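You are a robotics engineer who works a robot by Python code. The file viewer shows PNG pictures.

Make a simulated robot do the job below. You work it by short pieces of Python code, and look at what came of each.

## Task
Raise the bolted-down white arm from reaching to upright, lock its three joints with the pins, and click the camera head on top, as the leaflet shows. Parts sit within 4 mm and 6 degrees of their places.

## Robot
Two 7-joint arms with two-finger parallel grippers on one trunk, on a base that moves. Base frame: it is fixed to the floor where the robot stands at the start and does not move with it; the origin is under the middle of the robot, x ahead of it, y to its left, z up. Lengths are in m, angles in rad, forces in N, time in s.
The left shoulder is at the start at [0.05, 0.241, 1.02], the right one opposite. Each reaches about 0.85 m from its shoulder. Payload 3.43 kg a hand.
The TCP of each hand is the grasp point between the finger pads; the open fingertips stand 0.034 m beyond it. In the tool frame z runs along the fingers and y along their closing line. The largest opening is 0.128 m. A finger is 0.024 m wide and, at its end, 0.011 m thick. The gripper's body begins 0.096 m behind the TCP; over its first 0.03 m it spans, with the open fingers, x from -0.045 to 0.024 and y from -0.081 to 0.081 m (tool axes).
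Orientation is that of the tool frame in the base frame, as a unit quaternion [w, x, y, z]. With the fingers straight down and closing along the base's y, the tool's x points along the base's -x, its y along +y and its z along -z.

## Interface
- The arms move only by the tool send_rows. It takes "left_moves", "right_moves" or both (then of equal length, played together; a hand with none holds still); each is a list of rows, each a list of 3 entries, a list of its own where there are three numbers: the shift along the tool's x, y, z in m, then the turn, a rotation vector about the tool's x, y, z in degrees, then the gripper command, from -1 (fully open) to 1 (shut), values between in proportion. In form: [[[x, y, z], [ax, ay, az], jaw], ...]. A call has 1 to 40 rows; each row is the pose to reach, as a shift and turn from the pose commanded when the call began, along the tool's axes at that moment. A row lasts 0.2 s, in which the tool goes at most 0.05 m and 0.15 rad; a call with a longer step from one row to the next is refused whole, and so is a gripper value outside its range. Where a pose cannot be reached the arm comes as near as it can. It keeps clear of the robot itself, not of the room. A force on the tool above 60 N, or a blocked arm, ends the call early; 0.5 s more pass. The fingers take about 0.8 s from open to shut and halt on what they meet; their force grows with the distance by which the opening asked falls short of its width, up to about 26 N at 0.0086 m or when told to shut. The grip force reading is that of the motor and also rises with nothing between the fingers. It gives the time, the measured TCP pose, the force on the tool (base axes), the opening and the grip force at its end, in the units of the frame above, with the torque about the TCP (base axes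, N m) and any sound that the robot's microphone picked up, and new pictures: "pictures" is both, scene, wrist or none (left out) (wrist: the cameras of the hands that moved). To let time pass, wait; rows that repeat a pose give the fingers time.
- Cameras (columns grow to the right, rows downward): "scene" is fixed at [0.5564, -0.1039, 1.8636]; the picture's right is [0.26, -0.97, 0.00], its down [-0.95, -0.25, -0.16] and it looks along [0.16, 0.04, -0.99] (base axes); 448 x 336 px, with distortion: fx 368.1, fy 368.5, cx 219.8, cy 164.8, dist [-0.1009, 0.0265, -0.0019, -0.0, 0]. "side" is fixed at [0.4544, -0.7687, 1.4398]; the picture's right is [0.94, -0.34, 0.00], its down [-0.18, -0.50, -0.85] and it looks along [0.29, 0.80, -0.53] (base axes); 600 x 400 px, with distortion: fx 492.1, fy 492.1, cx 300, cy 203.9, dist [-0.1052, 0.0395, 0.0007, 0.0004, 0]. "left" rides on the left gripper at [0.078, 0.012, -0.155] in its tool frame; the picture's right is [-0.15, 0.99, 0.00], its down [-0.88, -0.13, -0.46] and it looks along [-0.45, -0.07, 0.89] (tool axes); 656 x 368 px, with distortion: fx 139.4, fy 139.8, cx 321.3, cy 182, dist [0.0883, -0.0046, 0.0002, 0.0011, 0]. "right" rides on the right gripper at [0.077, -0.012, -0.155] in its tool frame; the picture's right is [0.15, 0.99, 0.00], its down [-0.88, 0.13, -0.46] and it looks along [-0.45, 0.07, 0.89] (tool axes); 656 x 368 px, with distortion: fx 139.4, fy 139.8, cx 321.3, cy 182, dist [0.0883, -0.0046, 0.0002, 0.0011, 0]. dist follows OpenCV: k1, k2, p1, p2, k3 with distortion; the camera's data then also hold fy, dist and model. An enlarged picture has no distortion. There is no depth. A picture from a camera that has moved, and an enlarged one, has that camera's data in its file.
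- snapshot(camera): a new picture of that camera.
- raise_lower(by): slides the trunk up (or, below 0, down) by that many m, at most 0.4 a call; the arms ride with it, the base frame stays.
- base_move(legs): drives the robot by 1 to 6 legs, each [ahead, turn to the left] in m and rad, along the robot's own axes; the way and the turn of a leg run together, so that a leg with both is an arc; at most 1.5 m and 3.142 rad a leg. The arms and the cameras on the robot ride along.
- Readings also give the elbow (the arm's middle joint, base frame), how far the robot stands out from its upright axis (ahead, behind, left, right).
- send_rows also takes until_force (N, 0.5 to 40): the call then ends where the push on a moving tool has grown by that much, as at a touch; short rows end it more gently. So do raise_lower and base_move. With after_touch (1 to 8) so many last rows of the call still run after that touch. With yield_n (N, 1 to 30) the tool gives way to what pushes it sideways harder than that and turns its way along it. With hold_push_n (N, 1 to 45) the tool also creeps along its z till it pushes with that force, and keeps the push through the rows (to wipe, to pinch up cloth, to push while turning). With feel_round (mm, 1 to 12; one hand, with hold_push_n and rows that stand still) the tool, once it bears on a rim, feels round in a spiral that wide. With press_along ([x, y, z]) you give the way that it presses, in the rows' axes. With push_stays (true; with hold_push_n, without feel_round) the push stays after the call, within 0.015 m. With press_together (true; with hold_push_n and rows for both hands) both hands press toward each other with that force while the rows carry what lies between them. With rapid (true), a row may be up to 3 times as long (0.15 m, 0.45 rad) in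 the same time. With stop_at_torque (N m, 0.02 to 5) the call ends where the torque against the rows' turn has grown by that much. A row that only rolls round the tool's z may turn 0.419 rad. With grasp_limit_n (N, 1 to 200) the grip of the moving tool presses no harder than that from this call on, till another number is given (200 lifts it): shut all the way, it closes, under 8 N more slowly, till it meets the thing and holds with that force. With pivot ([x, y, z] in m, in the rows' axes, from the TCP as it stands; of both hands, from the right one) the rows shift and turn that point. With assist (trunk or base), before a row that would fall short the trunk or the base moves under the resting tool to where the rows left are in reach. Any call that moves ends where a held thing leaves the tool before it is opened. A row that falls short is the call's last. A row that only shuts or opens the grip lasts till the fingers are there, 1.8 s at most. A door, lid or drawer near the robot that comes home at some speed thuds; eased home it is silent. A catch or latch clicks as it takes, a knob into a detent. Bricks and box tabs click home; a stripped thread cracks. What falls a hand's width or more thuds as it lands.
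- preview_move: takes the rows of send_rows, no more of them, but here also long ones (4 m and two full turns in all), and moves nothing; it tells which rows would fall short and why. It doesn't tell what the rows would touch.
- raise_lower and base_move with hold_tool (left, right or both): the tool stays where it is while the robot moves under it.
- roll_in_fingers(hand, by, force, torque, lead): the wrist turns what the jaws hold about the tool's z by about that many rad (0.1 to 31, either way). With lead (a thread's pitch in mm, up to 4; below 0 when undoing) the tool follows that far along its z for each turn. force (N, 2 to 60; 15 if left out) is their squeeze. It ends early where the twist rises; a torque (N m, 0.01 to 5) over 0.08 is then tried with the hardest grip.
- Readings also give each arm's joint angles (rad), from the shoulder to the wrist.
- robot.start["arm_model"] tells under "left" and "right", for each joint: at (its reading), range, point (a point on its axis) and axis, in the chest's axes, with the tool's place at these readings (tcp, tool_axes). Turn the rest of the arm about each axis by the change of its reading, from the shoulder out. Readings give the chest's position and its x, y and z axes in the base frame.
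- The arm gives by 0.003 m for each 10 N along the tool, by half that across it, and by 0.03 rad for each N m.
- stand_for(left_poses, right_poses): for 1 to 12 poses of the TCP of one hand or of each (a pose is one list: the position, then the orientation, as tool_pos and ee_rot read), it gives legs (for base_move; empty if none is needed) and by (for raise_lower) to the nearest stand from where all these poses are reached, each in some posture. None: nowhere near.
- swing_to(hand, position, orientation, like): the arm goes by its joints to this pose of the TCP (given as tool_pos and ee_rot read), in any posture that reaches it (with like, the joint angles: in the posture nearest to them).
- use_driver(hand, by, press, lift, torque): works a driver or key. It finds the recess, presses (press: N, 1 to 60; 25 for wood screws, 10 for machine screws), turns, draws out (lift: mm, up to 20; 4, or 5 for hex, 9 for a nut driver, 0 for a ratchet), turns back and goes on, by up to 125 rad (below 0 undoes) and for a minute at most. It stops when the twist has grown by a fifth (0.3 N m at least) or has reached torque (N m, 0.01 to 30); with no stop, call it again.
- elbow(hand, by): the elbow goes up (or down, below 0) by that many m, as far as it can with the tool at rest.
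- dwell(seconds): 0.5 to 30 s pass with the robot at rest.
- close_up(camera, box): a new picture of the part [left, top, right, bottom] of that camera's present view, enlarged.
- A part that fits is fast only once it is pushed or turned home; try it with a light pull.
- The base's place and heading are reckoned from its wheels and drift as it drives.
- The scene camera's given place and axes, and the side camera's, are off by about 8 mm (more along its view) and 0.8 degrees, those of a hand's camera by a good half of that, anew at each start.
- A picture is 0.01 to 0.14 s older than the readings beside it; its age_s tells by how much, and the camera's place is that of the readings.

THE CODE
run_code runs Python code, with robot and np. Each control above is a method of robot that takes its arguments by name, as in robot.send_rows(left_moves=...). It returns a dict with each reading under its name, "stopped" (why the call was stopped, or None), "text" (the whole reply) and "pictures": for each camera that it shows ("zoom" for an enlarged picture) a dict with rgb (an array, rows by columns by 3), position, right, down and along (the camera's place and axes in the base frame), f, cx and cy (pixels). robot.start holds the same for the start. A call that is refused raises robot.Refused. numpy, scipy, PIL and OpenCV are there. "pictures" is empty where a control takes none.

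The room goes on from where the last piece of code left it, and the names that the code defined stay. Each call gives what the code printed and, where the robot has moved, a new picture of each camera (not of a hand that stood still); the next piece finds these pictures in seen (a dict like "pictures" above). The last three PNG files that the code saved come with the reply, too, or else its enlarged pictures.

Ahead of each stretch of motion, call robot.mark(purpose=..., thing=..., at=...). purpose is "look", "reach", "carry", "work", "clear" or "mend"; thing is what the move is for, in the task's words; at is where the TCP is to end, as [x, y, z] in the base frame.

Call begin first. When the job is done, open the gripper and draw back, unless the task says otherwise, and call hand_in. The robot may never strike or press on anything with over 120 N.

Request:
begin()

```text
The code runs in /workdir/runs/start0.
t: 0.0
left_tool_pos: [0.3869, 0.212, 1.0959]
left_ee_rot: [0.0, 0.0, 1.0, 0.0]
left_force: [-0.7, -0.2, 0.9]
left_torque: [0.0, 0.01, 0.01]
left_width: 0.1282
left_finger_force: 0.1
left_joint angles: [2.353, 0.705, -1.616, 1.567, 2.204, -2.011, 0.997]
left_elbow: [0.2308, 0.4279, 1.2005]
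right_tool_pos: [0.4199, -0.1338, 1.101]
right_ee_rot: [0.001, 0.0, 1.0, 0.0]
right_force: [0.7, -0.5, -0.2]
right_torque: [-0.01, 0.0, -0.02]
right_width: 0.128
right_finger_force: 0.0
right_joint angles: [2.246, 0.447, -1.515, 1.358, -1.007, 2.011, -2.084]
right_elbow: [0.2699, -0.3571, 1.2027]
trunk travel left (down, up): [-0.191, 0.21]
robot x, y, heading: [0.0017, -0.0001, 0.001]
stands out: [0.466, 0.28, 0.49, 0.421]
chest position: [-0.0004, -0.0005, 1.0197]
chest axes: [[1.0, 0.0, 0.0], [0.0, 1.0, 0.0], [0.0, 0.0, 1.0]]
at 0 s; pictures: scene, right, left, side
```

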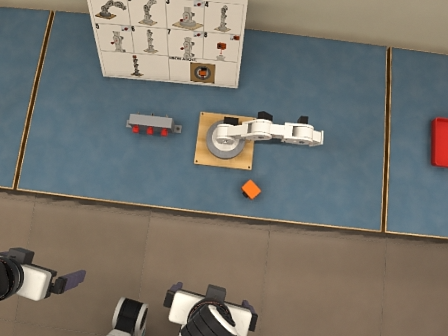

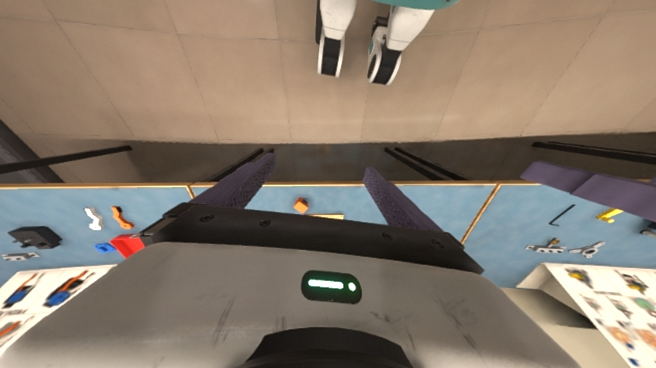

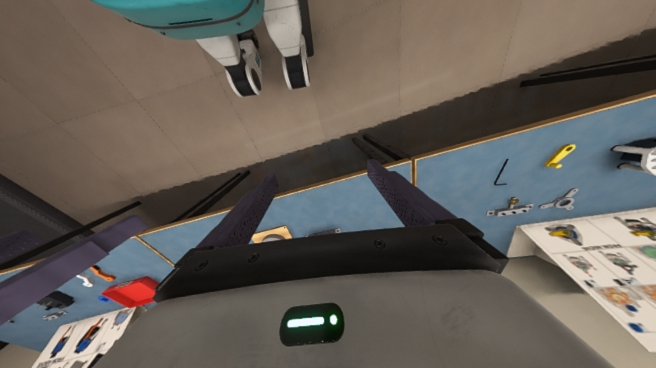

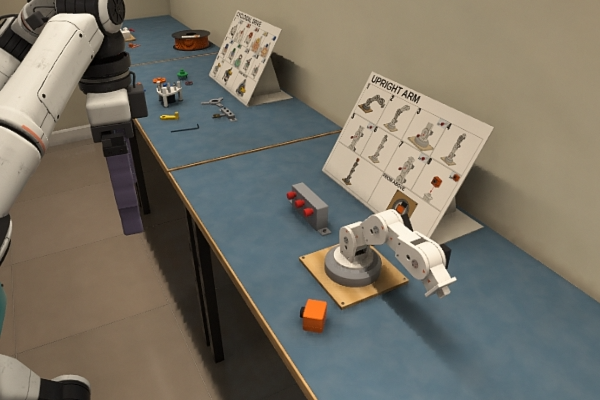

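```python
from PIL import Image
import json
print(robot.start.keys())
print(robot.start['arm_model'])
def save(p,name,scale=1):
    im=Image.fromarray(p['rgb'])
    if scale!=1: im=im.resize((int(im.width*scale),int(im.height*scale)),Image.LANCZOS)
    im.save(name)
r=robot.close_up(camera='side',box=[320,60,500,240])
print(r['text']); p=r['pictures']['zoom']; print({k:v for k,v in p.items() if k!='rgb'}, p['rgb'].shape)
save(p,'a.png')
r=robot.close_up(camera='side',box=[280,180,470,340]);save(r['pictures']['zoom'],'b.png')
r=robot.close_up(camera='scene',box=[80,0,260,100]);save(r['pictures']['zoom'],'c.png')
```

```text
dict_keys(['stopped', 'text', 't', 'left_tool_pos', 'left_ee_rot', 'left_force', 'left_torque', 'left_width', 'left_finger_force', 'left_joint angles', 'left_elbow', 'right_tool_pos', 'right_ee_rot', 'right_force', 'right_torque', 'right_width', 'right_finger_force', 'right_joint angles', 'right_elbow', 'trunk travel left (down, up)', 'robot x, y, heading', 'stands out', 'chest position', 'chest axes', 'pictures', 'arm_model'])
{'left': {'at': [2.35218, 0.70459, -1.616, 1.56696, 2.20365, -2.0101, 0.99571], 'range': [[-1.15192, 2.96706], [-0.40143, 2.56563], [-2.56563, 2.56563], [0.03491, 2.51327], [-2.86234, 2.86234], [-2.00713, 2.00713], [-3.00197, 3.00197]], 'point': [[0.05, 0.1767, 0.0], [0.05, 0.2411, 0.0], [0.1003, 0.3014, 0.0499], [0.2275, 0.4267, 0.1748], [0.2857, 0.3669, 0.2264], [0.3863, 0.2121, 0.3132], [0.3863, 0.2121, 0.2582]], 'axis': [[0.0, -1.0, 0.0], [-0.7042, 0.0, 0.71], [-0.5409, -0.6477, -0.5366], [0.6827, 0.0345, -0.7299], [-0.4933, 0.7586, -0.4256], [-0.8384, -0.545, 0.0003], [0.0, 0.0004, 1.0]], 'slides': [False, False, False, False, False, False, False], 'tcp': [0.3863, 0.212, 0.0772], 'tool_axes': [[-1.0, -0.0014, 0.0], [-0.0014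, 1.0, -0.0004], [0.0, -0.0004, -1.0]]}, 'right': {'at': [2.24572, 0.44733, -1.51442, 1.35822, -1.00671, 2.00992, -2.08357], 'range': [[-1.15192, 2.96706], [-0.40143, 2.56563], [-2.56563, 2.56563], [0.03491, 2.51327], [-2.86234, 2.86234], [-2.00713, 2.00713], [-3.00197, 3.00197]], 'point': [[0.05, -0.1768, 0.0], [0.05, -0.2412, 0.0], [0.1155, -0.2814, 0.0524], [0.2742, -0.3573, 0.1809], [0.3293, -0.2938, 0.2315], [0.4198, -0.1329, 0.3183], [0.4199, -0.1329, 0.2633]], 'axis': [[0.0, -1.0, 0.0], [0.6249, 0.0, -0.7807], [0.7039, -0.4326, 0.5634], [-0.643, -0.0509, 0.7642], [0.4436, 0.7886, 0.4257], [-0.8714, 0.4906, -0.0008], [0.001, 0.0002, -1.0]], 'slides': [False, False, False, False, False, False, False], 'tcp': [0.4201, -0.1329, 0.0823], 'tool_axes': [[-1.0, 0.0, -0.001], [0.0, 1.0, 0.0002], [0.001, 0.0002, -1.0]]}}
2.15 times; it has an f, cx and cy of its own
{'position': array([ 0.4544, -0.7687,  1.4398]), 'right': array([ 0.9414, -0.3373,  0.    ]), 'down': array([-0.1788, -0.4989, -0.848 ]), 'along': array([ 0.2861,  0.7983, -0.5299]), 'f': 1056.7, 'cx': 58.2, 'cy': 317.1, 'age_s': 0.029} (396, 600, 3)
at 0 s; pictures: a.png, b.png, c.png
```

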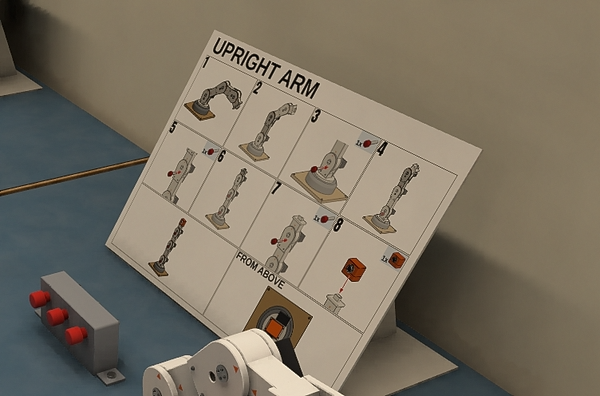

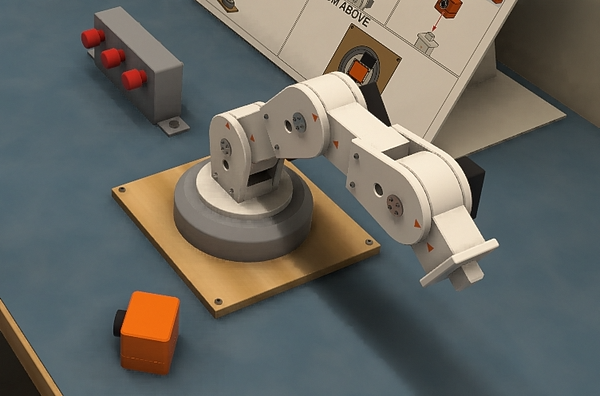

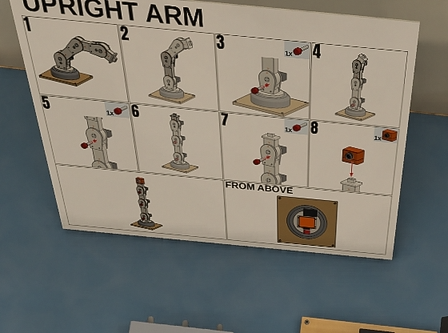

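```python
def zoom(cam,box,name=None,scale=1):
    p=robot.close_up(camera=cam,box=box)['pictures']['zoom']
    if name: save(p,name,scale)
    return p
def montage(ps,name,cols=2,scale=1):
    ims=[Image.fromarray(p['rgb']) if isinstance(p,dict) else p for p in ps]
    ims=[i.resize((int(i.width*scale),int(i.height*scale)),Image.LANCZOS) for i in ims]
    w=max(i.width for i in ims);h=max(i.height for i in ims)
    rows=(len(ims)+cols-1)//cols
    M=Image.new('RGB',(w*cols,h*rows))
    for k,i in enumerate(ims): M.paste(i,((k%cols)*w,(k//cols)*h))
    M.save(name)
montage([zoom('scene',[88,-1+1,168,55]),zoom('scene',[165,0,245,60]),zoom('scene',[165,40,240,96]),zoom('scene',[95,25,170,81])],'a.png',2,1.6)
montage([zoom('side',[350,80,425,140]),zoom('side',[400,105,480,170]),zoom('side',[335,115,410,180]),zoom('side',[380,145,470,220])],'b.png',2,1.4)
```

```text
at 0 s; pictures: a.png, b.png
```

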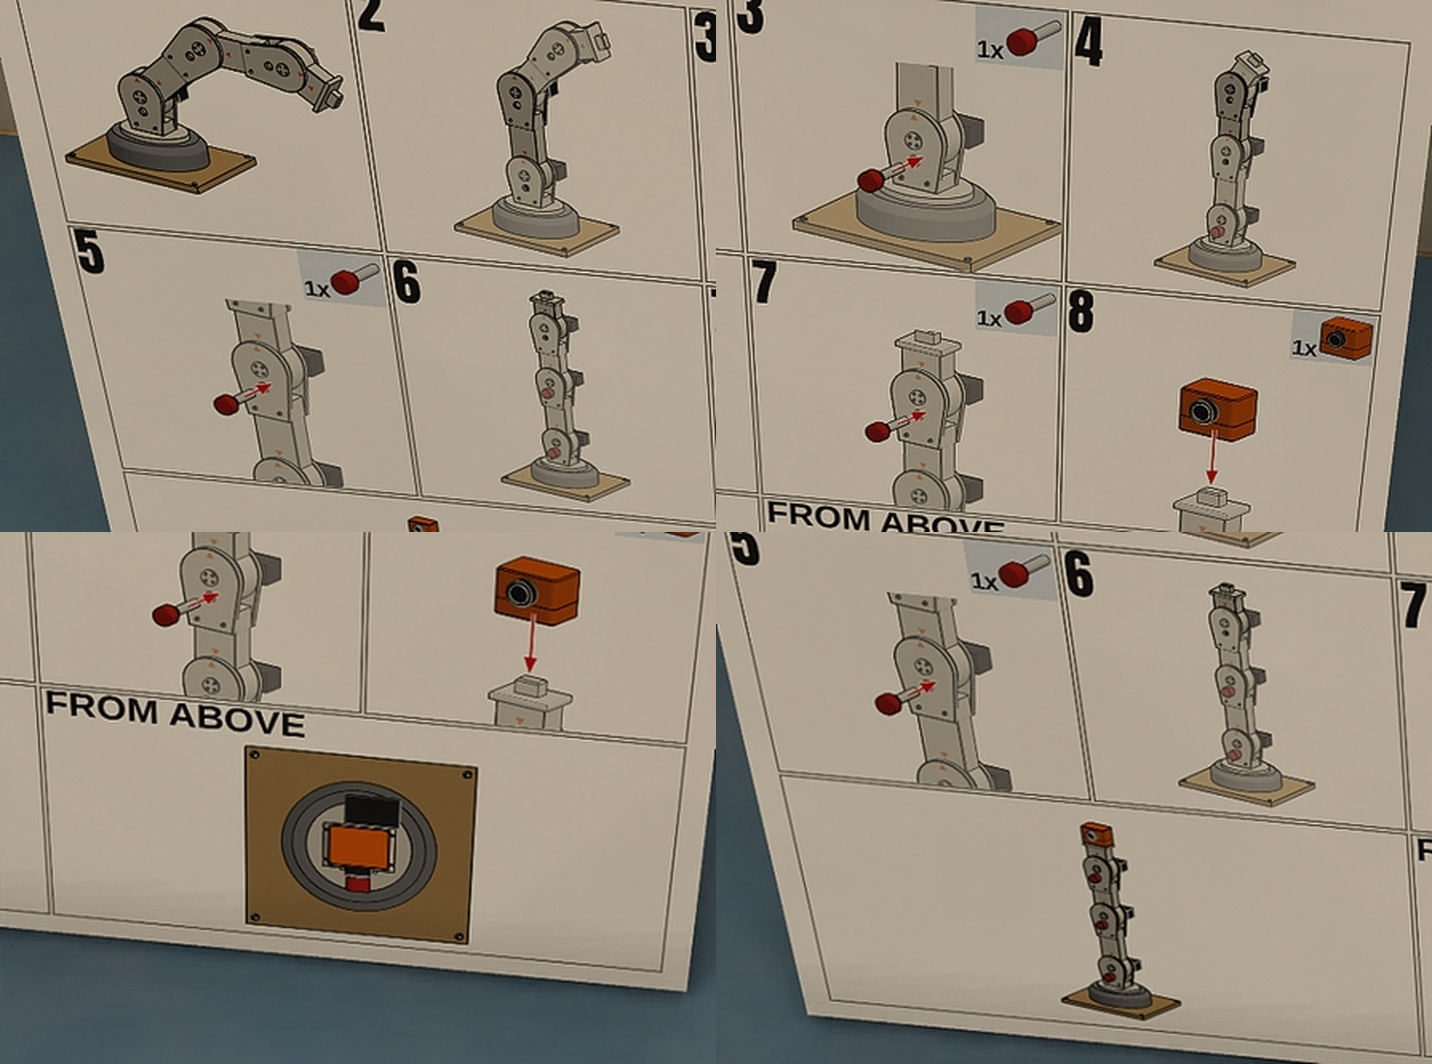

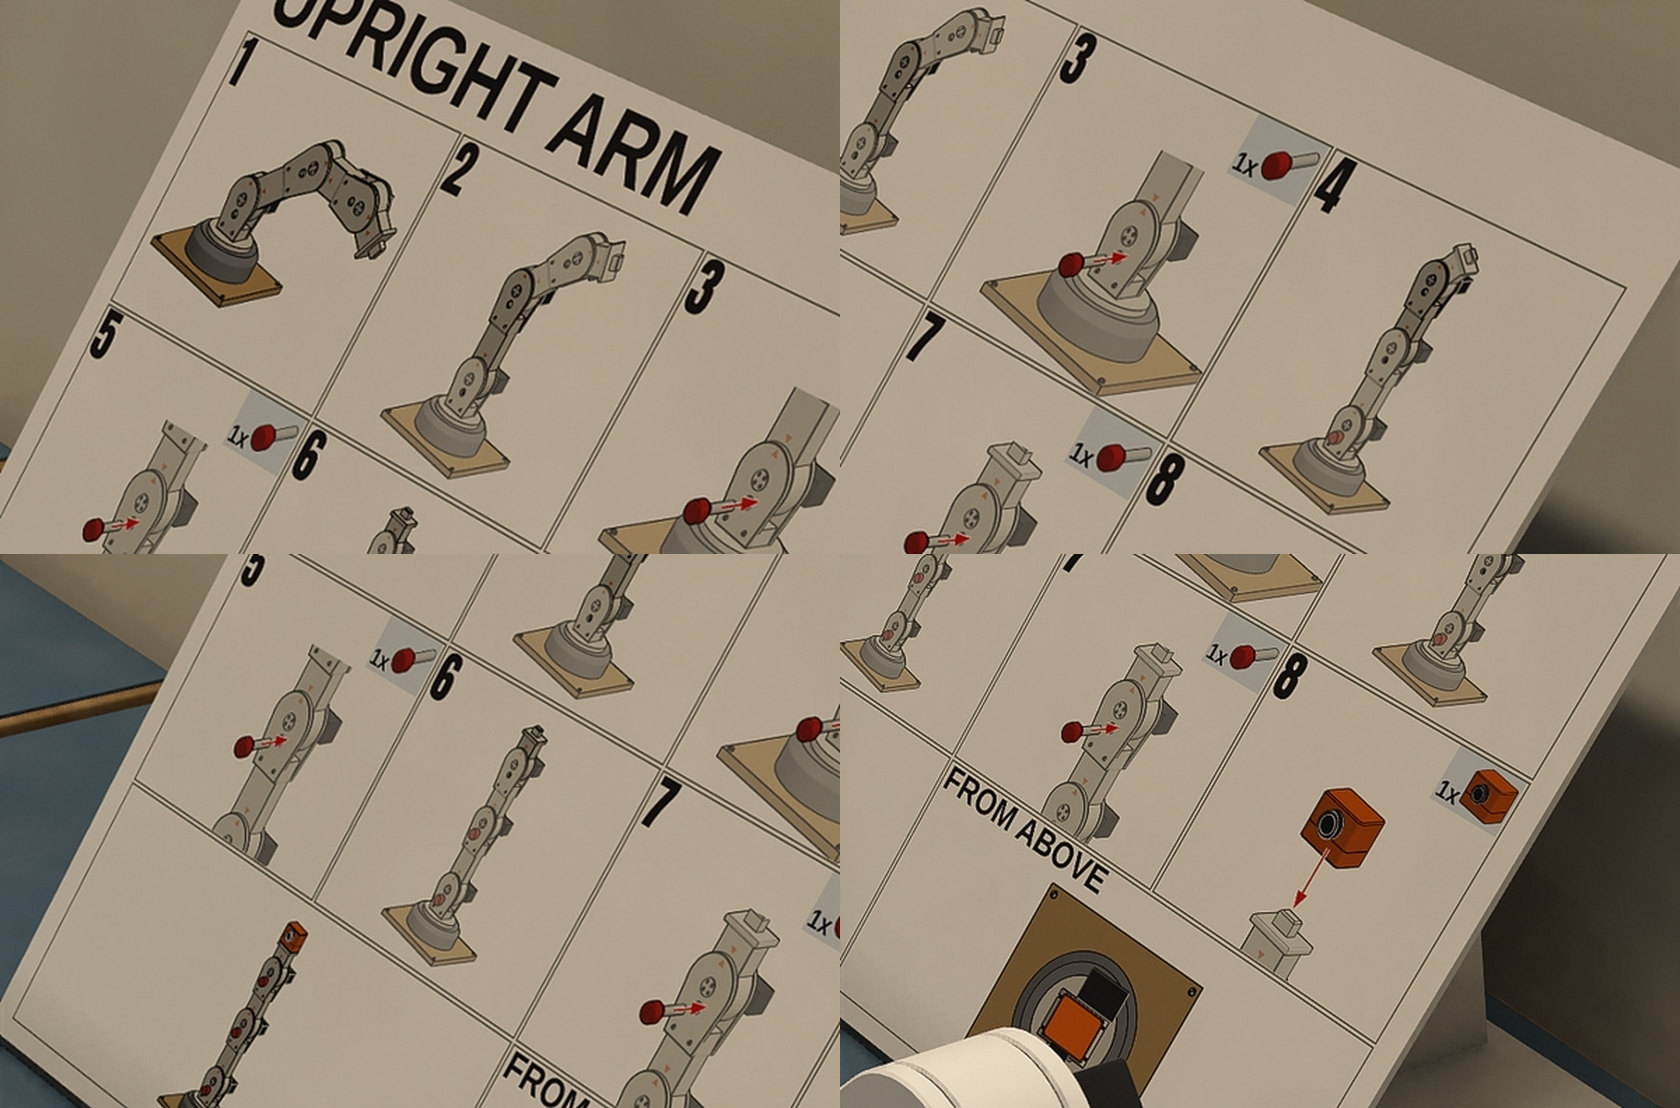

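```python
Z={}
Z['s_base']=zoom('scene',[188,100,284,172]); Z['s_tip']=zoom('scene',[252,100,332,160]);Z['s_rack']=zoom('scene',[116,96,191,152]);Z['s_head']=zoom('scene',[214,160,289,216])
montage([Z['s_base'],Z['s_tip'],Z['s_rack'],Z['s_head']],'a.png',2,2)
Z['d_base']=zoom('side',[296,210,446,310]); Z['d_tip']=zoom('side',[360,205,502,300]);Z['d_rack']=zoom('side',[262,176,362,242]);Z['d_head']=zoom('side',[268,280,368,346])
montage([Z['d_base'],Z['d_tip'],Z['d_rack'],Z['d_head']],'b.png',2,1.5)
for k,p in Z.items(): print(k,p['rgb'].shape,p['f'],p['cx'],p['cy'],p['position'],p['right'],p['down'],p['along'])
```

```text
s_base (333, 448, 3) 1694.1 148.8 299.3 [ 0.5564 -0.1039  1.8636] [ 0.2574 -0.9663  0.    ] [-0.9537 -0.2541 -0.1607] [ 0.1553  0.0414 -0.987 ]
s_tip (333, 448, 3) 2020.6 -176.2 358.9 [ 0.5564 -0.1039  1.8636] [ 0.2574 -0.9663  0.    ] [-0.9537 -0.2541 -0.1607] [ 0.1553  0.0414 -0.987 ]
s_rack (333, 448, 3) 2162.6 616.8 407.6 [ 0.5564 -0.1039  1.8636] [ 0.2574 -0.9663  0.    ] [-0.9537 -0.2541 -0.1607] [ 0.1553  0.0414 -0.987 ]
s_head (333, 448, 3) 2176.2 35.3 28.1 [ 0.5564 -0.1039  1.8636] [ 0.2574 -0.9663  0.    ] [-0.9537 -0.2541 -0.1607] [ 0.1553  0.0414 -0.987 ]
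d_base (396, 600, 3) 1921.1 19.0 -24.0 [ 0.4544 -0.7687  1.4398] [ 0.9414 -0.3373  0.    ] [-0.1788 -0.4989 -0.848 ] [ 0.2861  0.7983 -0.5299]
d_tip (396, 600, 3) 2009.4 -243.8 -4.4 [ 0.4544 -0.7687  1.4398] [ 0.9414 -0.3373  0.    ] [-0.1788 -0.4989 -0.848 ] [ 0.2861  0.7983 -0.5299]
d_rack (396, 600, 3) 2943.9 227.8 167.2 [ 0.4544 -0.7687  1.4398] [ 0.9414 -0.3373  0.    ] [-0.1788 -0.4989 -0.848 ] [ 0.2861  0.7983 -0.5299]
d_head (396, 600, 3) 2898.0 192.8 -449.4 [ 0.4544 -0.7687  1.4398] [ 0.9414 -0.3373  0.    ] [-0.1788 -0.4989 -0.848 ] [ 0.2861  0.7983 -0.5299]
at 0 s; pictures: a.png, b.png
```

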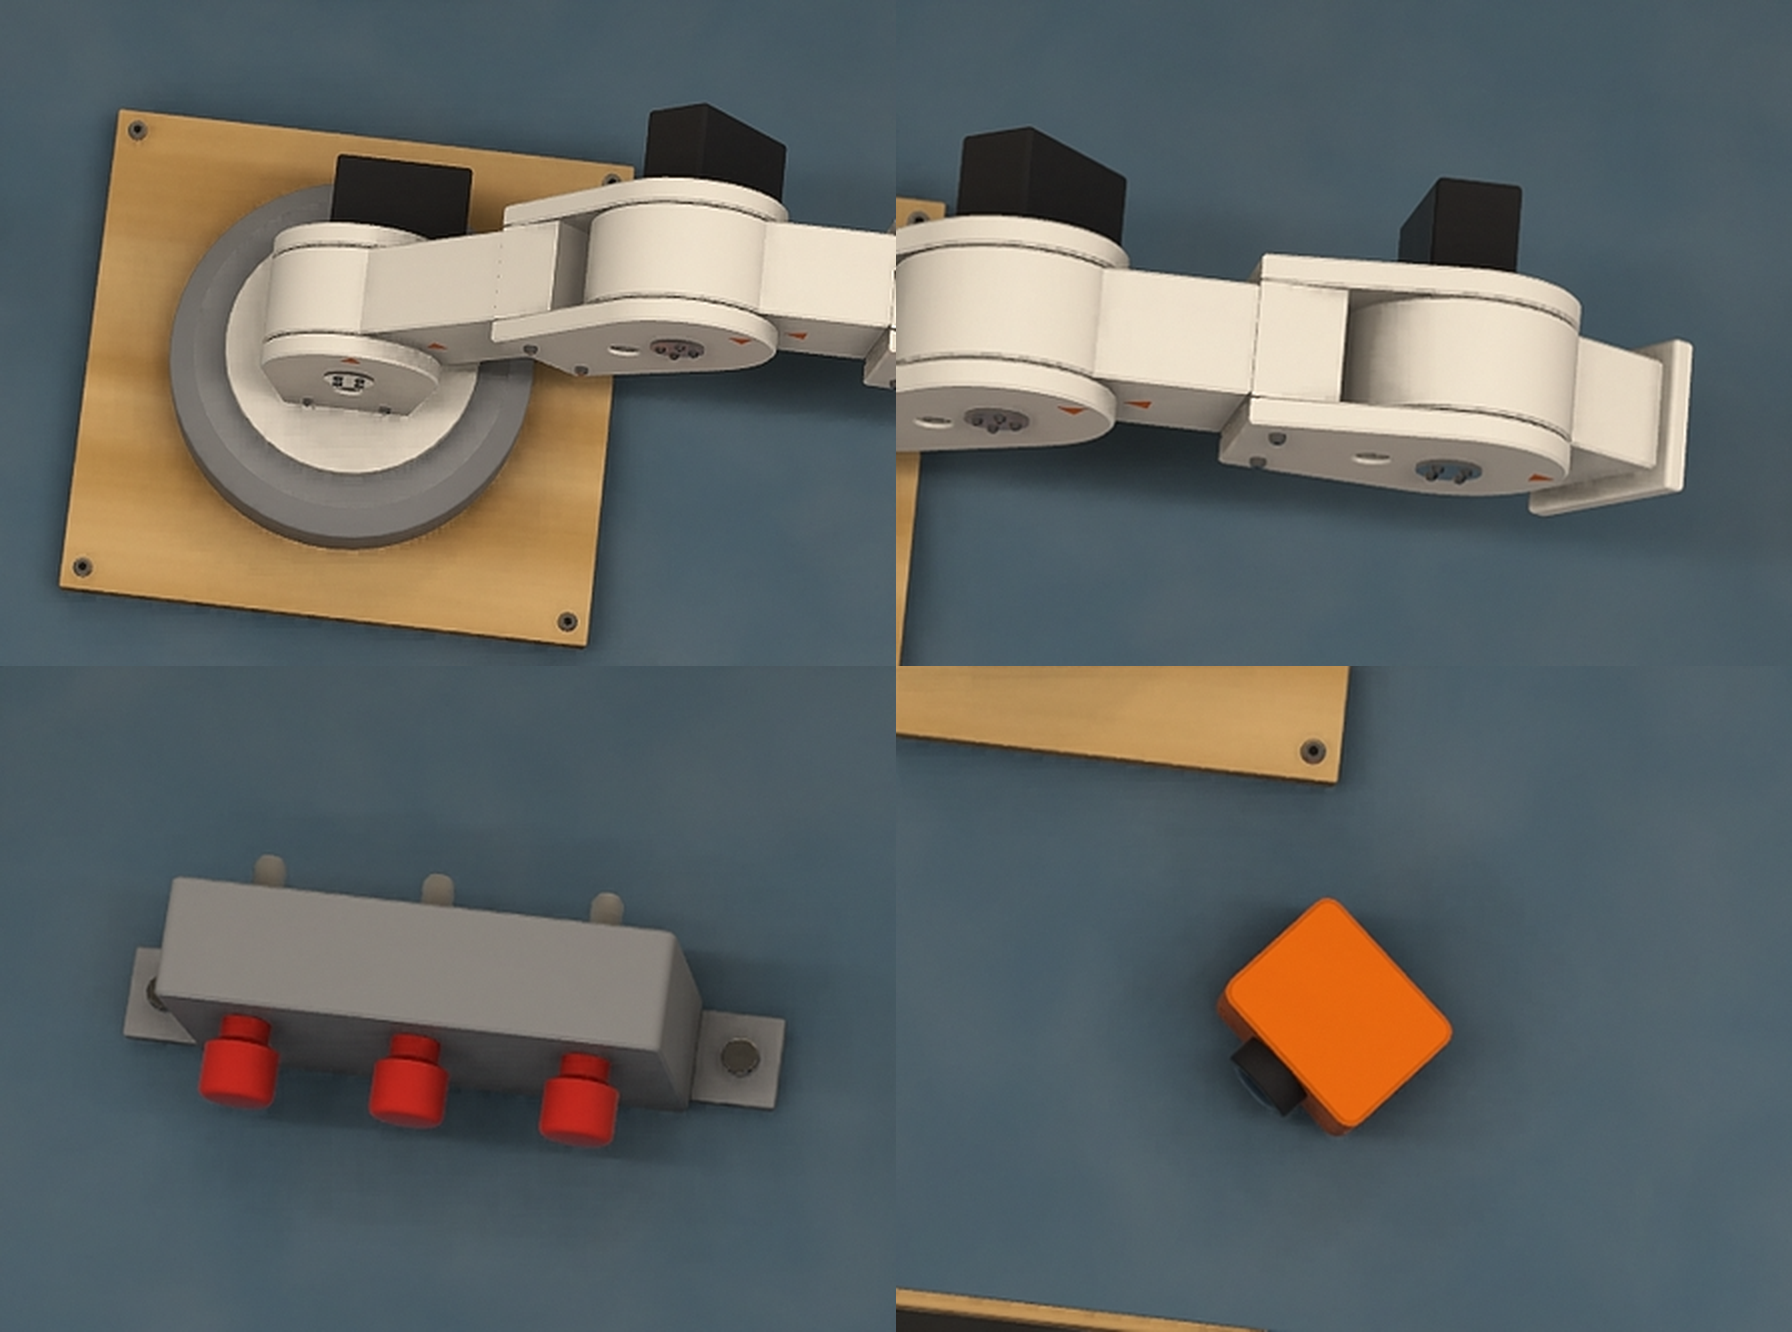

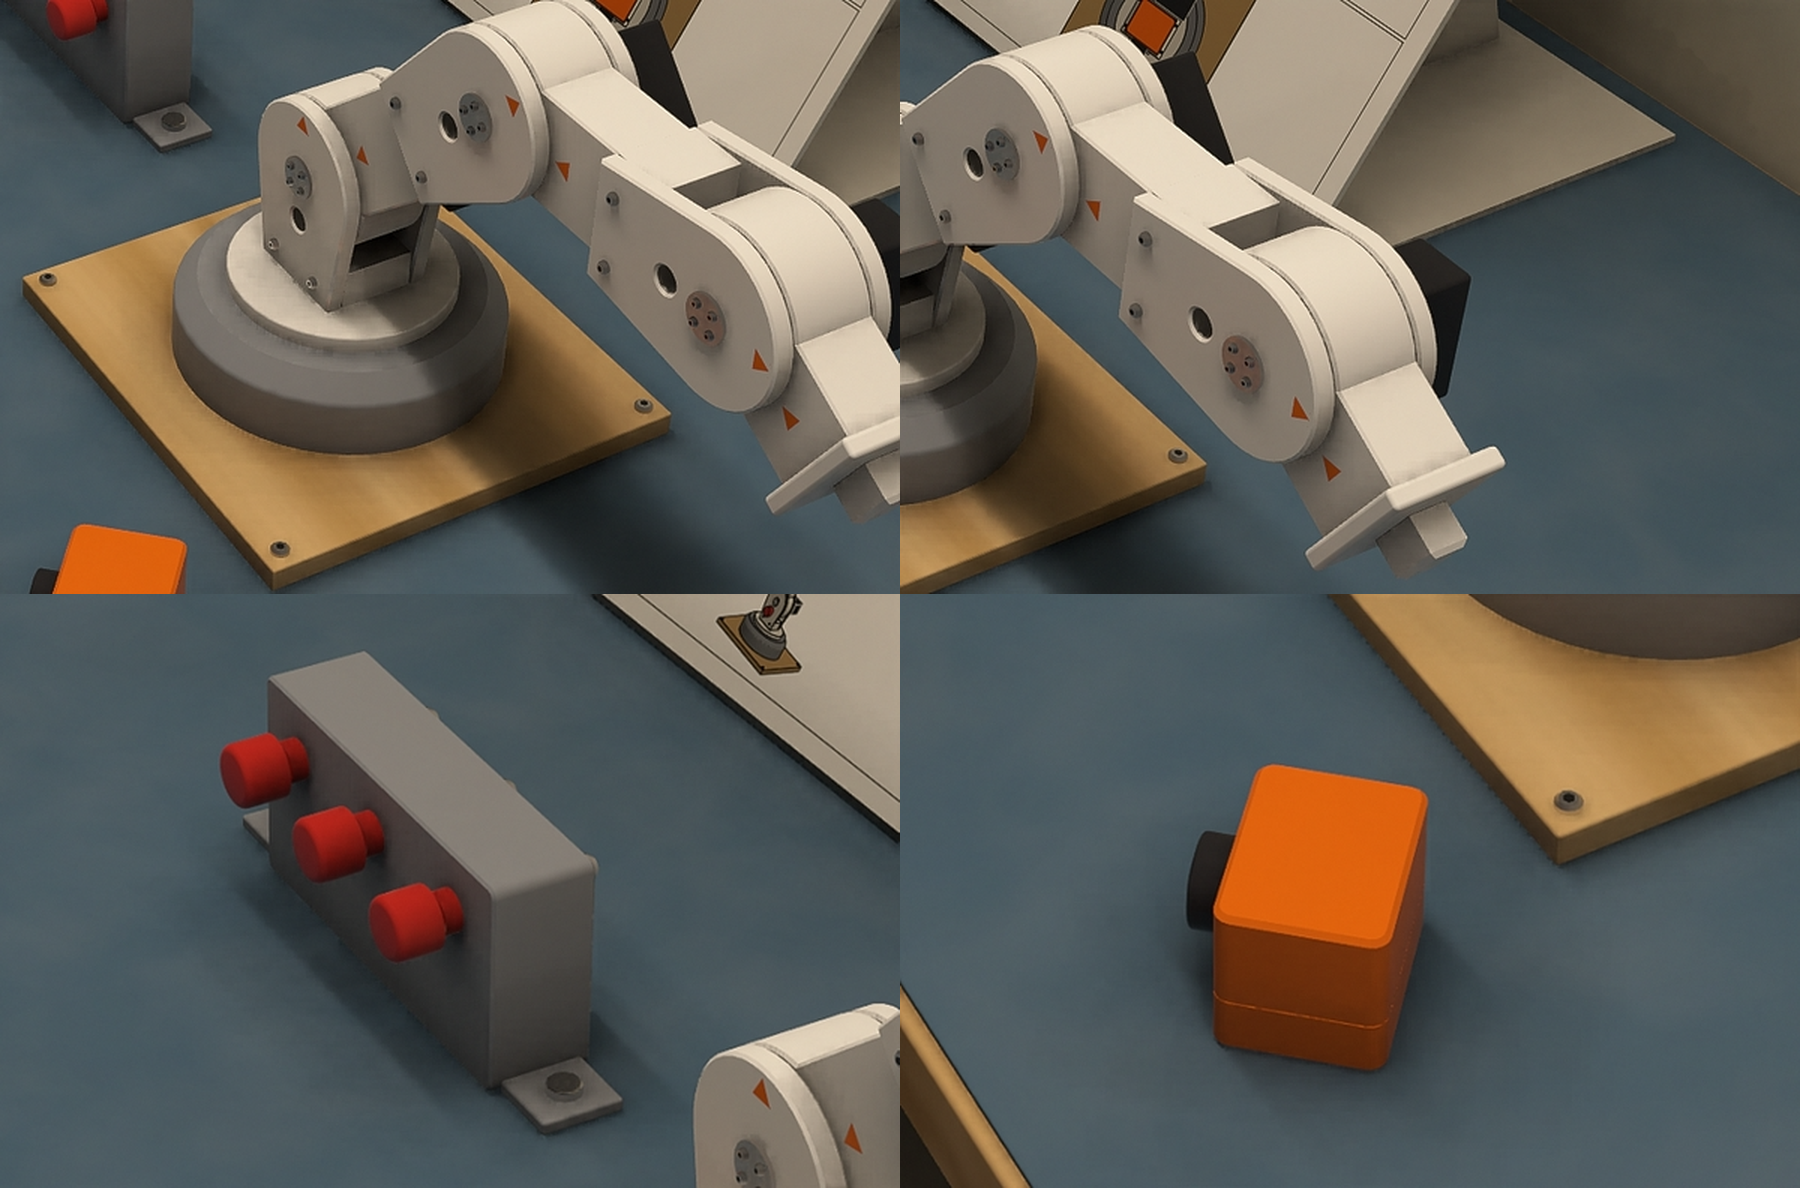

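```python
np.set_printoptions(precision=4,suppress=True,linewidth=150)
def ray(p,u,v):
    d=np.array(p['along'])+np.array(p['right'])*(u-p['cx'])/p['f']+np.array(p['down'])*(v-p['cy'])/p['f']
    return np.array(p['position']),d/np.linalg.norm(d)
def tri(rays):
    A=np.zeros((3,3));b=np.zeros(3)
    for o,d in rays:
        M=np.eye(3)-np.outer(d,d);A+=M;b+=M@o
    x=np.linalg.solve(A,b)
    return x,[np.linalg.norm(np.cross(x-o,d)) for o,d in rays]
def S(x,y):
    k=['s_base','s_tip','s_rack','s_head'][int(x>=896)+2*int(y>=666)]
    return (k,((x%896)+.5)/2-.5,((y%666)+.5)/2-.5)
def D(x,y):
    k=['d_base','d_tip','d_rack','d_head'][int(x>=900)+2*int(y>=594)]
    return (k,((x%900)+.5)/1.5-.5,((y%594)+.5)/1.5-.5)
C={'scrFL':(S(82,567),D(47,278)),'scrFR':(S(567,621),D(280,548)),'scrBR':(S(612,181),D(644,405)),
'hub1':(S(349,381),D(298,177)),'hub2':(S(677,349),D(475,117)),'hole2':(S(624,349),D(448,125)),
'hub3':(S(1448,470),D(1243,364)),'hole3':(S(1372,458),D(1201,324)),
'm1a':(S(350,359),D(302,126)),'m1b':(S(437,346),D(362,156)),'m2a':(S(739,341),D(513,105)),'m2b':(S(799,335),D(564,171)),'m3a':(S(1538,478),D(1299,410)),
'rackscr':(S(740,1056),D(563,1083)),'rackFL':(S(158,994),D(270,681)),'rackBL':(S(175,878),D(364,652)),'rackFR':(S(659,1050),D(493,896)),'rackBR':(S(673,932),D(595,866)),
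's2a':(S(531,349),D(394,103)),'s2b':(S(581,371),D(420,177)),'s3a':(S(1277,438),D(1145,239)),'s3b':(S(1258,462),D(1135,311)),
'pinA':(S(236,1098),D(238,777)),'pinB':(S(406,1118),D(311,850)),'pinC':(S(577,1136),D(388,929)),
'hA':(S(1328,898),D(1426,790)),'hB':(S(1452,1032),D(1390,945)),'hC':(S(1348,1126),D(1213,917)),'hD':(S(1225,990),D(1263,763)),
'plateT':(S(1690,342),D(1503,452)),
}
P0={}
for k,obs in C.items():
    x,e=tri([ray(Z[o[0]],o[1],o[2]) for o in obs]);P0[k]=x;print(k,x,np.round(e[0]*2000,1))
```

```text
scrFL [0.7284 0.0084 0.7891] 21.9
scrFR [ 0.7515 -0.1473  0.7883] 21.7
scrBR [ 0.8967 -0.1263  0.7886] 21.2
hub1 [ 0.7918 -0.0629  0.8674] 21.3
hub2 [ 0.8052 -0.1523  0.9475] 20.0
hole2 [ 0.8044 -0.1384  0.9357] 19.8
hub3 [ 0.8206 -0.2572  0.9471] 19.7
hole3 [ 0.8187 -0.2393  0.9473] 19.7
m1a [ 0.7931 -0.0622  0.8875] 20.1
m1b [ 0.8033 -0.0863  0.8891] 20.4
m2a [ 0.8083 -0.1676  0.9611] 20.1
m2b [ 0.8178 -0.1843  0.9466] 19.4
m3a [ 0.8241 -0.2779  0.9471] 19.9
rackscr [0.811  0.0896 0.7856] 21.6
rackFL [0.7771 0.2218 0.8399] 21.8
rackBL [0.806  0.226  0.8411] 21.6
rackFR [0.7947 0.0993 0.8404] 21.1
rackBR [0.8243 0.1042 0.8399] 21.2
s2a [ 0.7994 -0.113   0.9284] 19.6
s2b [ 0.8016 -0.1288  0.9104] 20.2
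s3a [ 0.8144 -0.2154  0.9592] 19.6
s3b [ 0.8143 -0.2152  0.9351] 19.7
pinA [0.7601 0.1999 0.8253] 22.4
pinB [0.766  0.1577 0.8257] 22.5
pinC [0.7723 0.1157 0.8254] 22.0
hA [ 0.7131 -0.1587  0.8138] 21.9
hB [ 0.6897 -0.1958  0.813 ] 22.8
hC [ 0.6605 -0.1765  0.8126] 21.1
hD [ 0.6847 -0.1398  0.8137] 21.4
plateT [ 0.8657 -0.3061  0.944 ] 19.3
at 0 s; pictures: none, as the robot has not moved
```

```python
Z['s_R0']=zoom('scene',[150,255,262,336]); Z['s_L0']=zoom('scene',[0,235,100,310]); Z['d_R0']=zoom('side',[70,175,170,241]); Z['d_R0b']=zoom('side',[0,50,280,240])
montage([Z['s_R0'],Z['s_L0'],Z['d_R0'],Z['d_R0b']],'a.png',2,1.5)
Z['r0']=zoom('right',[250,135,400,225]); Z['l0']=zoom('left',[235,145,415,250])
montage([Z['r0'],Z['l0']],'b.png',1,2)
for k in ['r0','l0']:
    p=Z[k];print(k,p['rgb'].shape,p['f'],p['cx'],p['cy'],p['position'],p['right'],p['down'],p['along'])
```

```text
r0 (373, 656, 3) 585.0 313.8 194.6 [ 0.3414 -0.1462  1.2589] [-0.1455  0.9893 -0.0008] [0.88   0.1297 0.4569] [ 0.4522  0.0657 -0.8895]
l0 (373, 656, 3) 504.0 316.3 132.5 [0.3089 0.2251 1.2524] [ 0.1463  0.9892 -0.0016] [ 0.8807 -0.1295  0.4556] [ 0.4505 -0.0681 -0.8902]
at 0 s; pictures: a.png, b.png
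```

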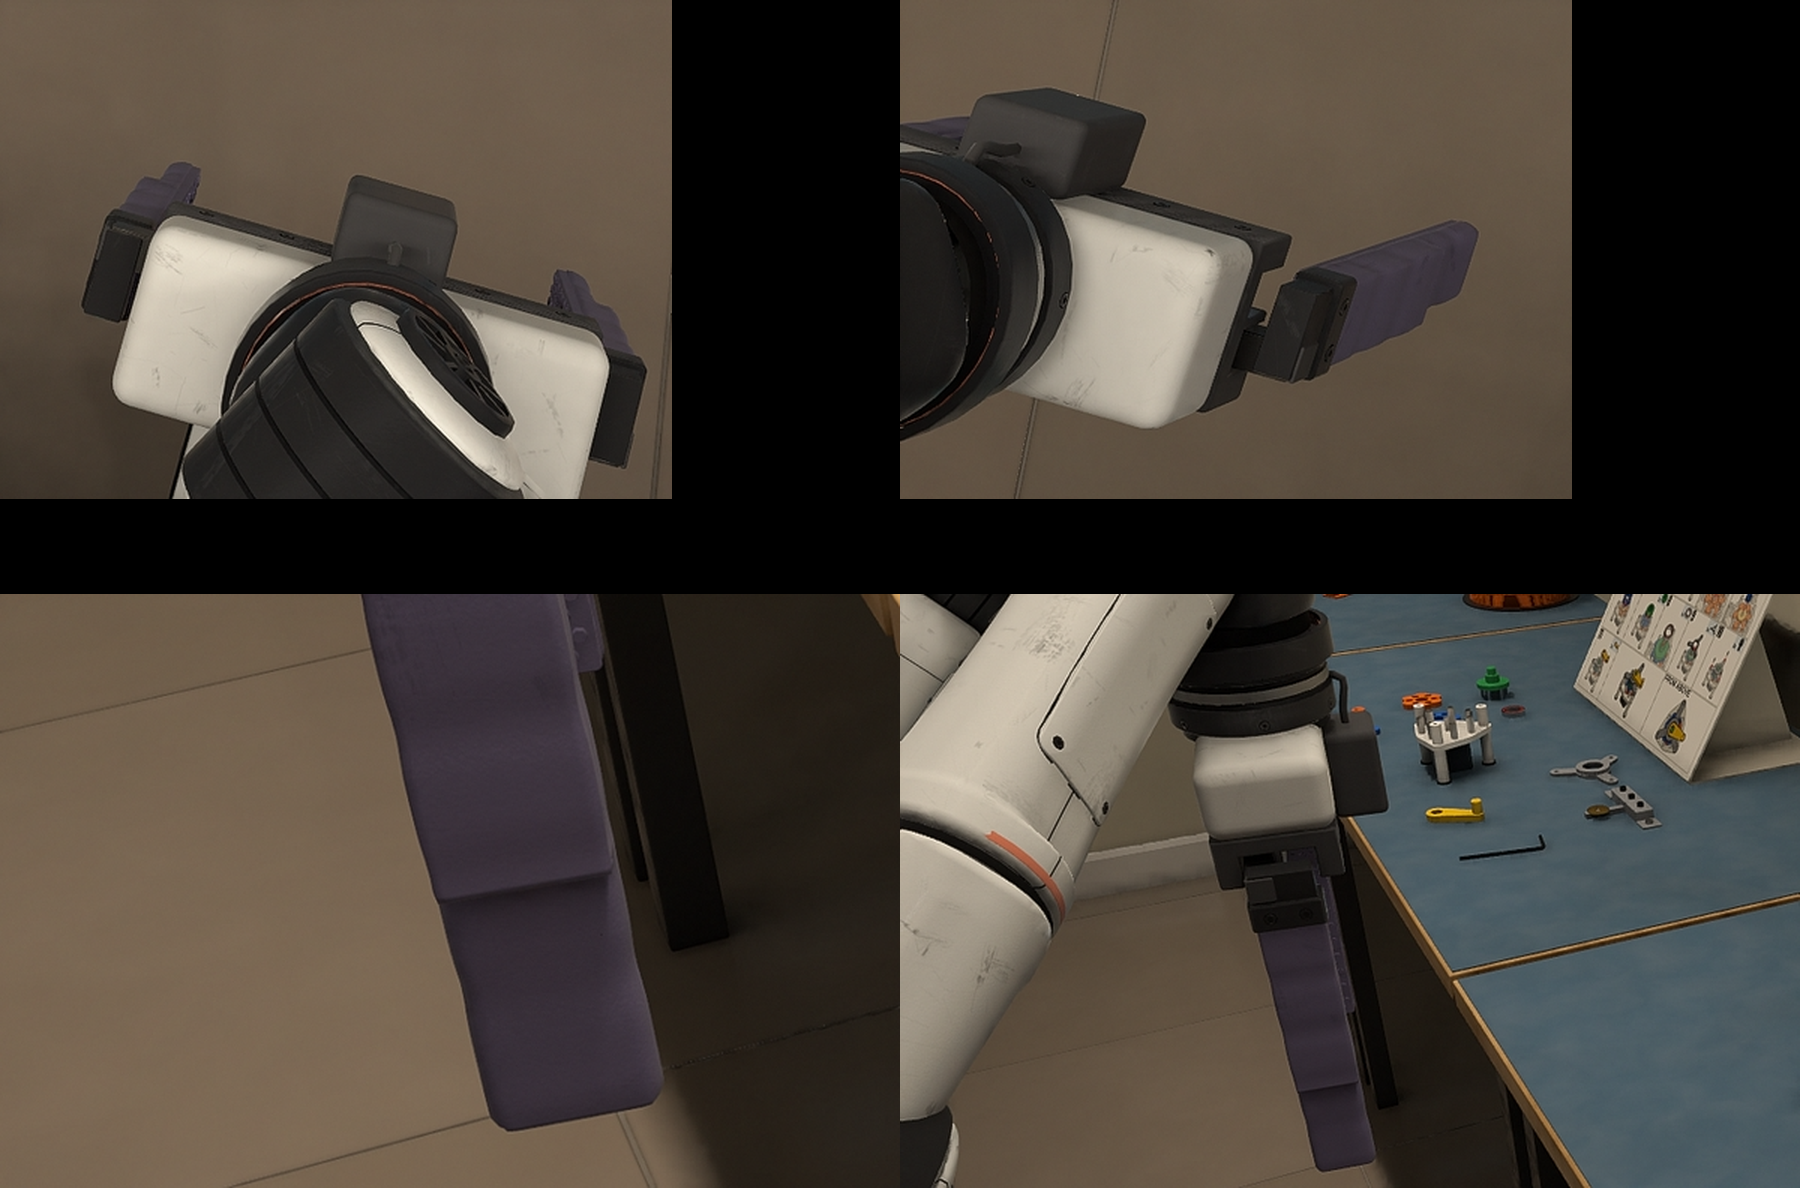

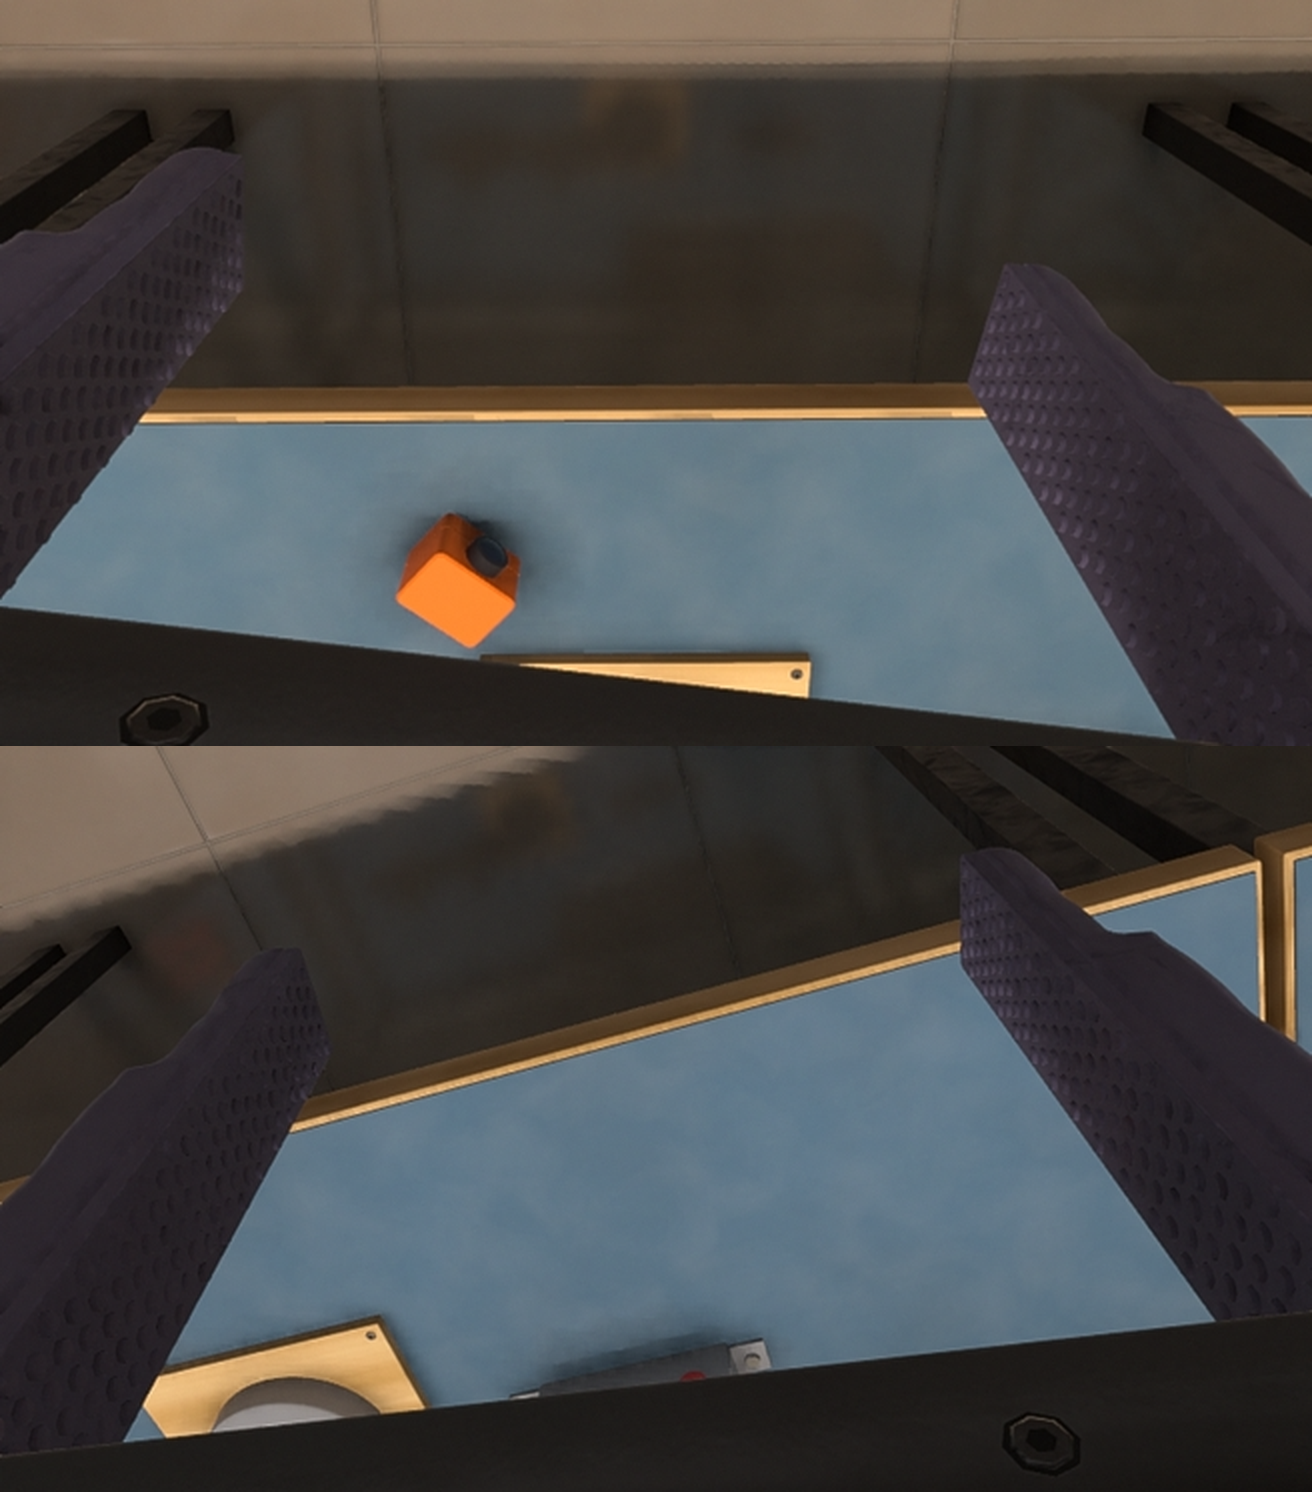

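```python
from scipy.spatial.transform import Rotation as Rot, Slerp
from scipy.optimize import least_squares
def q2R(q): return Rot.from_quat([q[1],q[2],q[3],q[0]]).as_matrix()
def R2q(R):
    q=Rot.from_matrix(R).as_quat(); return [float(q[3]),float(q[0]),float(q[1]),float(q[2])]
def rv(v): return Rot.from_rotvec(v).as_matrix()
st=robot.start
s1=robot.snapshot(camera='right'); print(s1.keys()); print(s1['text'])
for h in ['left','right']:
    for p in [st['pictures'][h],robot.snapshot(camera=h)['pictures'][h]]:
        R=q2R(st[h+'_ee_rot']);t=np.array(st[h+'_tool_pos'])
        print(h,{k:v for k,v in p.items() if k!='rgb'})
        print(R.T@(p['position']-t),R.T@p['right'],R.T@p['down'],R.T@p['along'])
print({k:v for k,v in st.items() if k not in('pictures','arm_model','text')})
```

```text
dict_keys(['stopped', 'text', 'taken', 'pictures'])
taken
left {'position': array([0.3089, 0.2251, 1.2524]), 'right': array([ 0.1463,  0.9892, -0.0016]), 'down': array([ 0.8807, -0.1295,  0.4556]), 'along': array([ 0.4505, -0.0681, -0.8902]), 'f': 139.4, 'cx': 321.3, 'cy': 182.0, 'fy': 139.8, 'dist': array([ 0.0883, -0.0046,  0.0002,  0.0011,  0.    ]), 'model': 'radial', 'age_s': 0.038}
[ 0.078   0.0131 -0.1565] [-0.1463  0.9892  0.0016] [-0.8807 -0.1295 -0.4556] [-0.4505 -0.0681  0.8902]
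left {'position': array([0.3089, 0.2251, 1.2524]), 'right': array([ 0.1463,  0.9892, -0.0016]), 'down': array([ 0.8807, -0.1295,  0.4556]), 'along': array([ 0.4505, -0.0681, -0.8902]), 'f': 139.4, 'cx': 321.3, 'cy': 182.0, 'fy': 139.8, 'dist': array([ 0.0883, -0.0046,  0.0002,  0.0011,  0.    ]), 'model': 'radial', 'age_s': 0.038}
[ 0.078   0.0131 -0.1565] [-0.1463  0.9892  0.0016] [-0.8807 -0.1295 -0.4556] [-0.4505 -0.0681  0.8902]
right {'position': array([ 0.3414, -0.1462,  1.2589]), 'right': array([-0.1455,  0.9893, -0.0008]), 'down': array([0.88  , 0.1297, 0.4569]), 'along': array([ 0.4522,  0.0657, -0.8895]), 'f': 139.4, 'cx': 321.3, 'cy': 182.0, 'fy': 139.8, 'dist': array([ 0.0883, -0.0046,  0.0002,  0.0011,  0.    ]), 'model': 'radial', 'age_s': 0.033}
[ 0.0782 -0.0124 -0.1581] [0.1455 0.9893 0.0005] [-0.8809  0.1297 -0.4551] [-0.4504  0.0657  0.8904]
right {'position': array([ 0.3414, -0.1462,  1.2589]), 'right': array([-0.1455,  0.9893, -0.0008]), 'down': array([0.88  , 0.1297, 0.4569]), 'along': array([ 0.4522,  0.0657, -0.8895]), 'f': 139.4, 'cx': 321.3, 'cy': 182.0, 'fy': 139.8, 'dist': array([ 0.0883, -0.0046,  0.0002,  0.0011,  0.    ]), 'model': 'radial', 'age_s': 0.033}
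[ 0.0782 -0.0124 -0.1581] [0.1455 0.9893 0.0005] [-0.8809  0.1297 -0.4551] [-0.4504  0.0657  0.8904]
{'stopped': None, 't': 0.0, 'left_tool_pos': [0.3869, 0.212, 1.0959], 'left_ee_rot': [0.0, 0.0, 1.0, 0.0], 'left_force': [-0.7, -0.2, 0.9], 'left_torque': [0.0, 0.01, 0.01], 'left_width': 0.1282, 'left_finger_force': 0.1, 'left_joint angles': [2.353, 0.705, -1.616, 1.567, 2.204, -2.011, 0.997], 'left_elbow': [0.2308, 0.4279, 1.2005], 'right_tool_pos': [0.4199, -0.1338, 1.101], 'right_ee_rot': [0.001, 0.0, 1.0, 0.0], 'right_force': [0.7, -0.5, -0.2], 'right_torque': [-0.01, 0.0, -0.02], 'right_width': 0.128, 'right_finger_force': 0.0, 'right_joint angles': [2.246, 0.447, -1.515, 1.358, -1.007, 2.011, -2.084], 'right_elbow': [0.2699, -0.3571, 1.2027], 'trunk travel left (down, up)': [-0.191, 0.21], 'robot x, y, heading': [0.0017, -0.0001, 0.001], 'stands out': [0.466, 0.28, 0.49, 0.421], 'chest position': [-0.0004, -0.0005, 1.0197], 'chest axes': [[1.0, 0.0, 0.0], [0.0, 1.0, 0.0], [0.0, 0.0, 1.0]]}
at 0 s; pictures: none, as the robot has not moved
```

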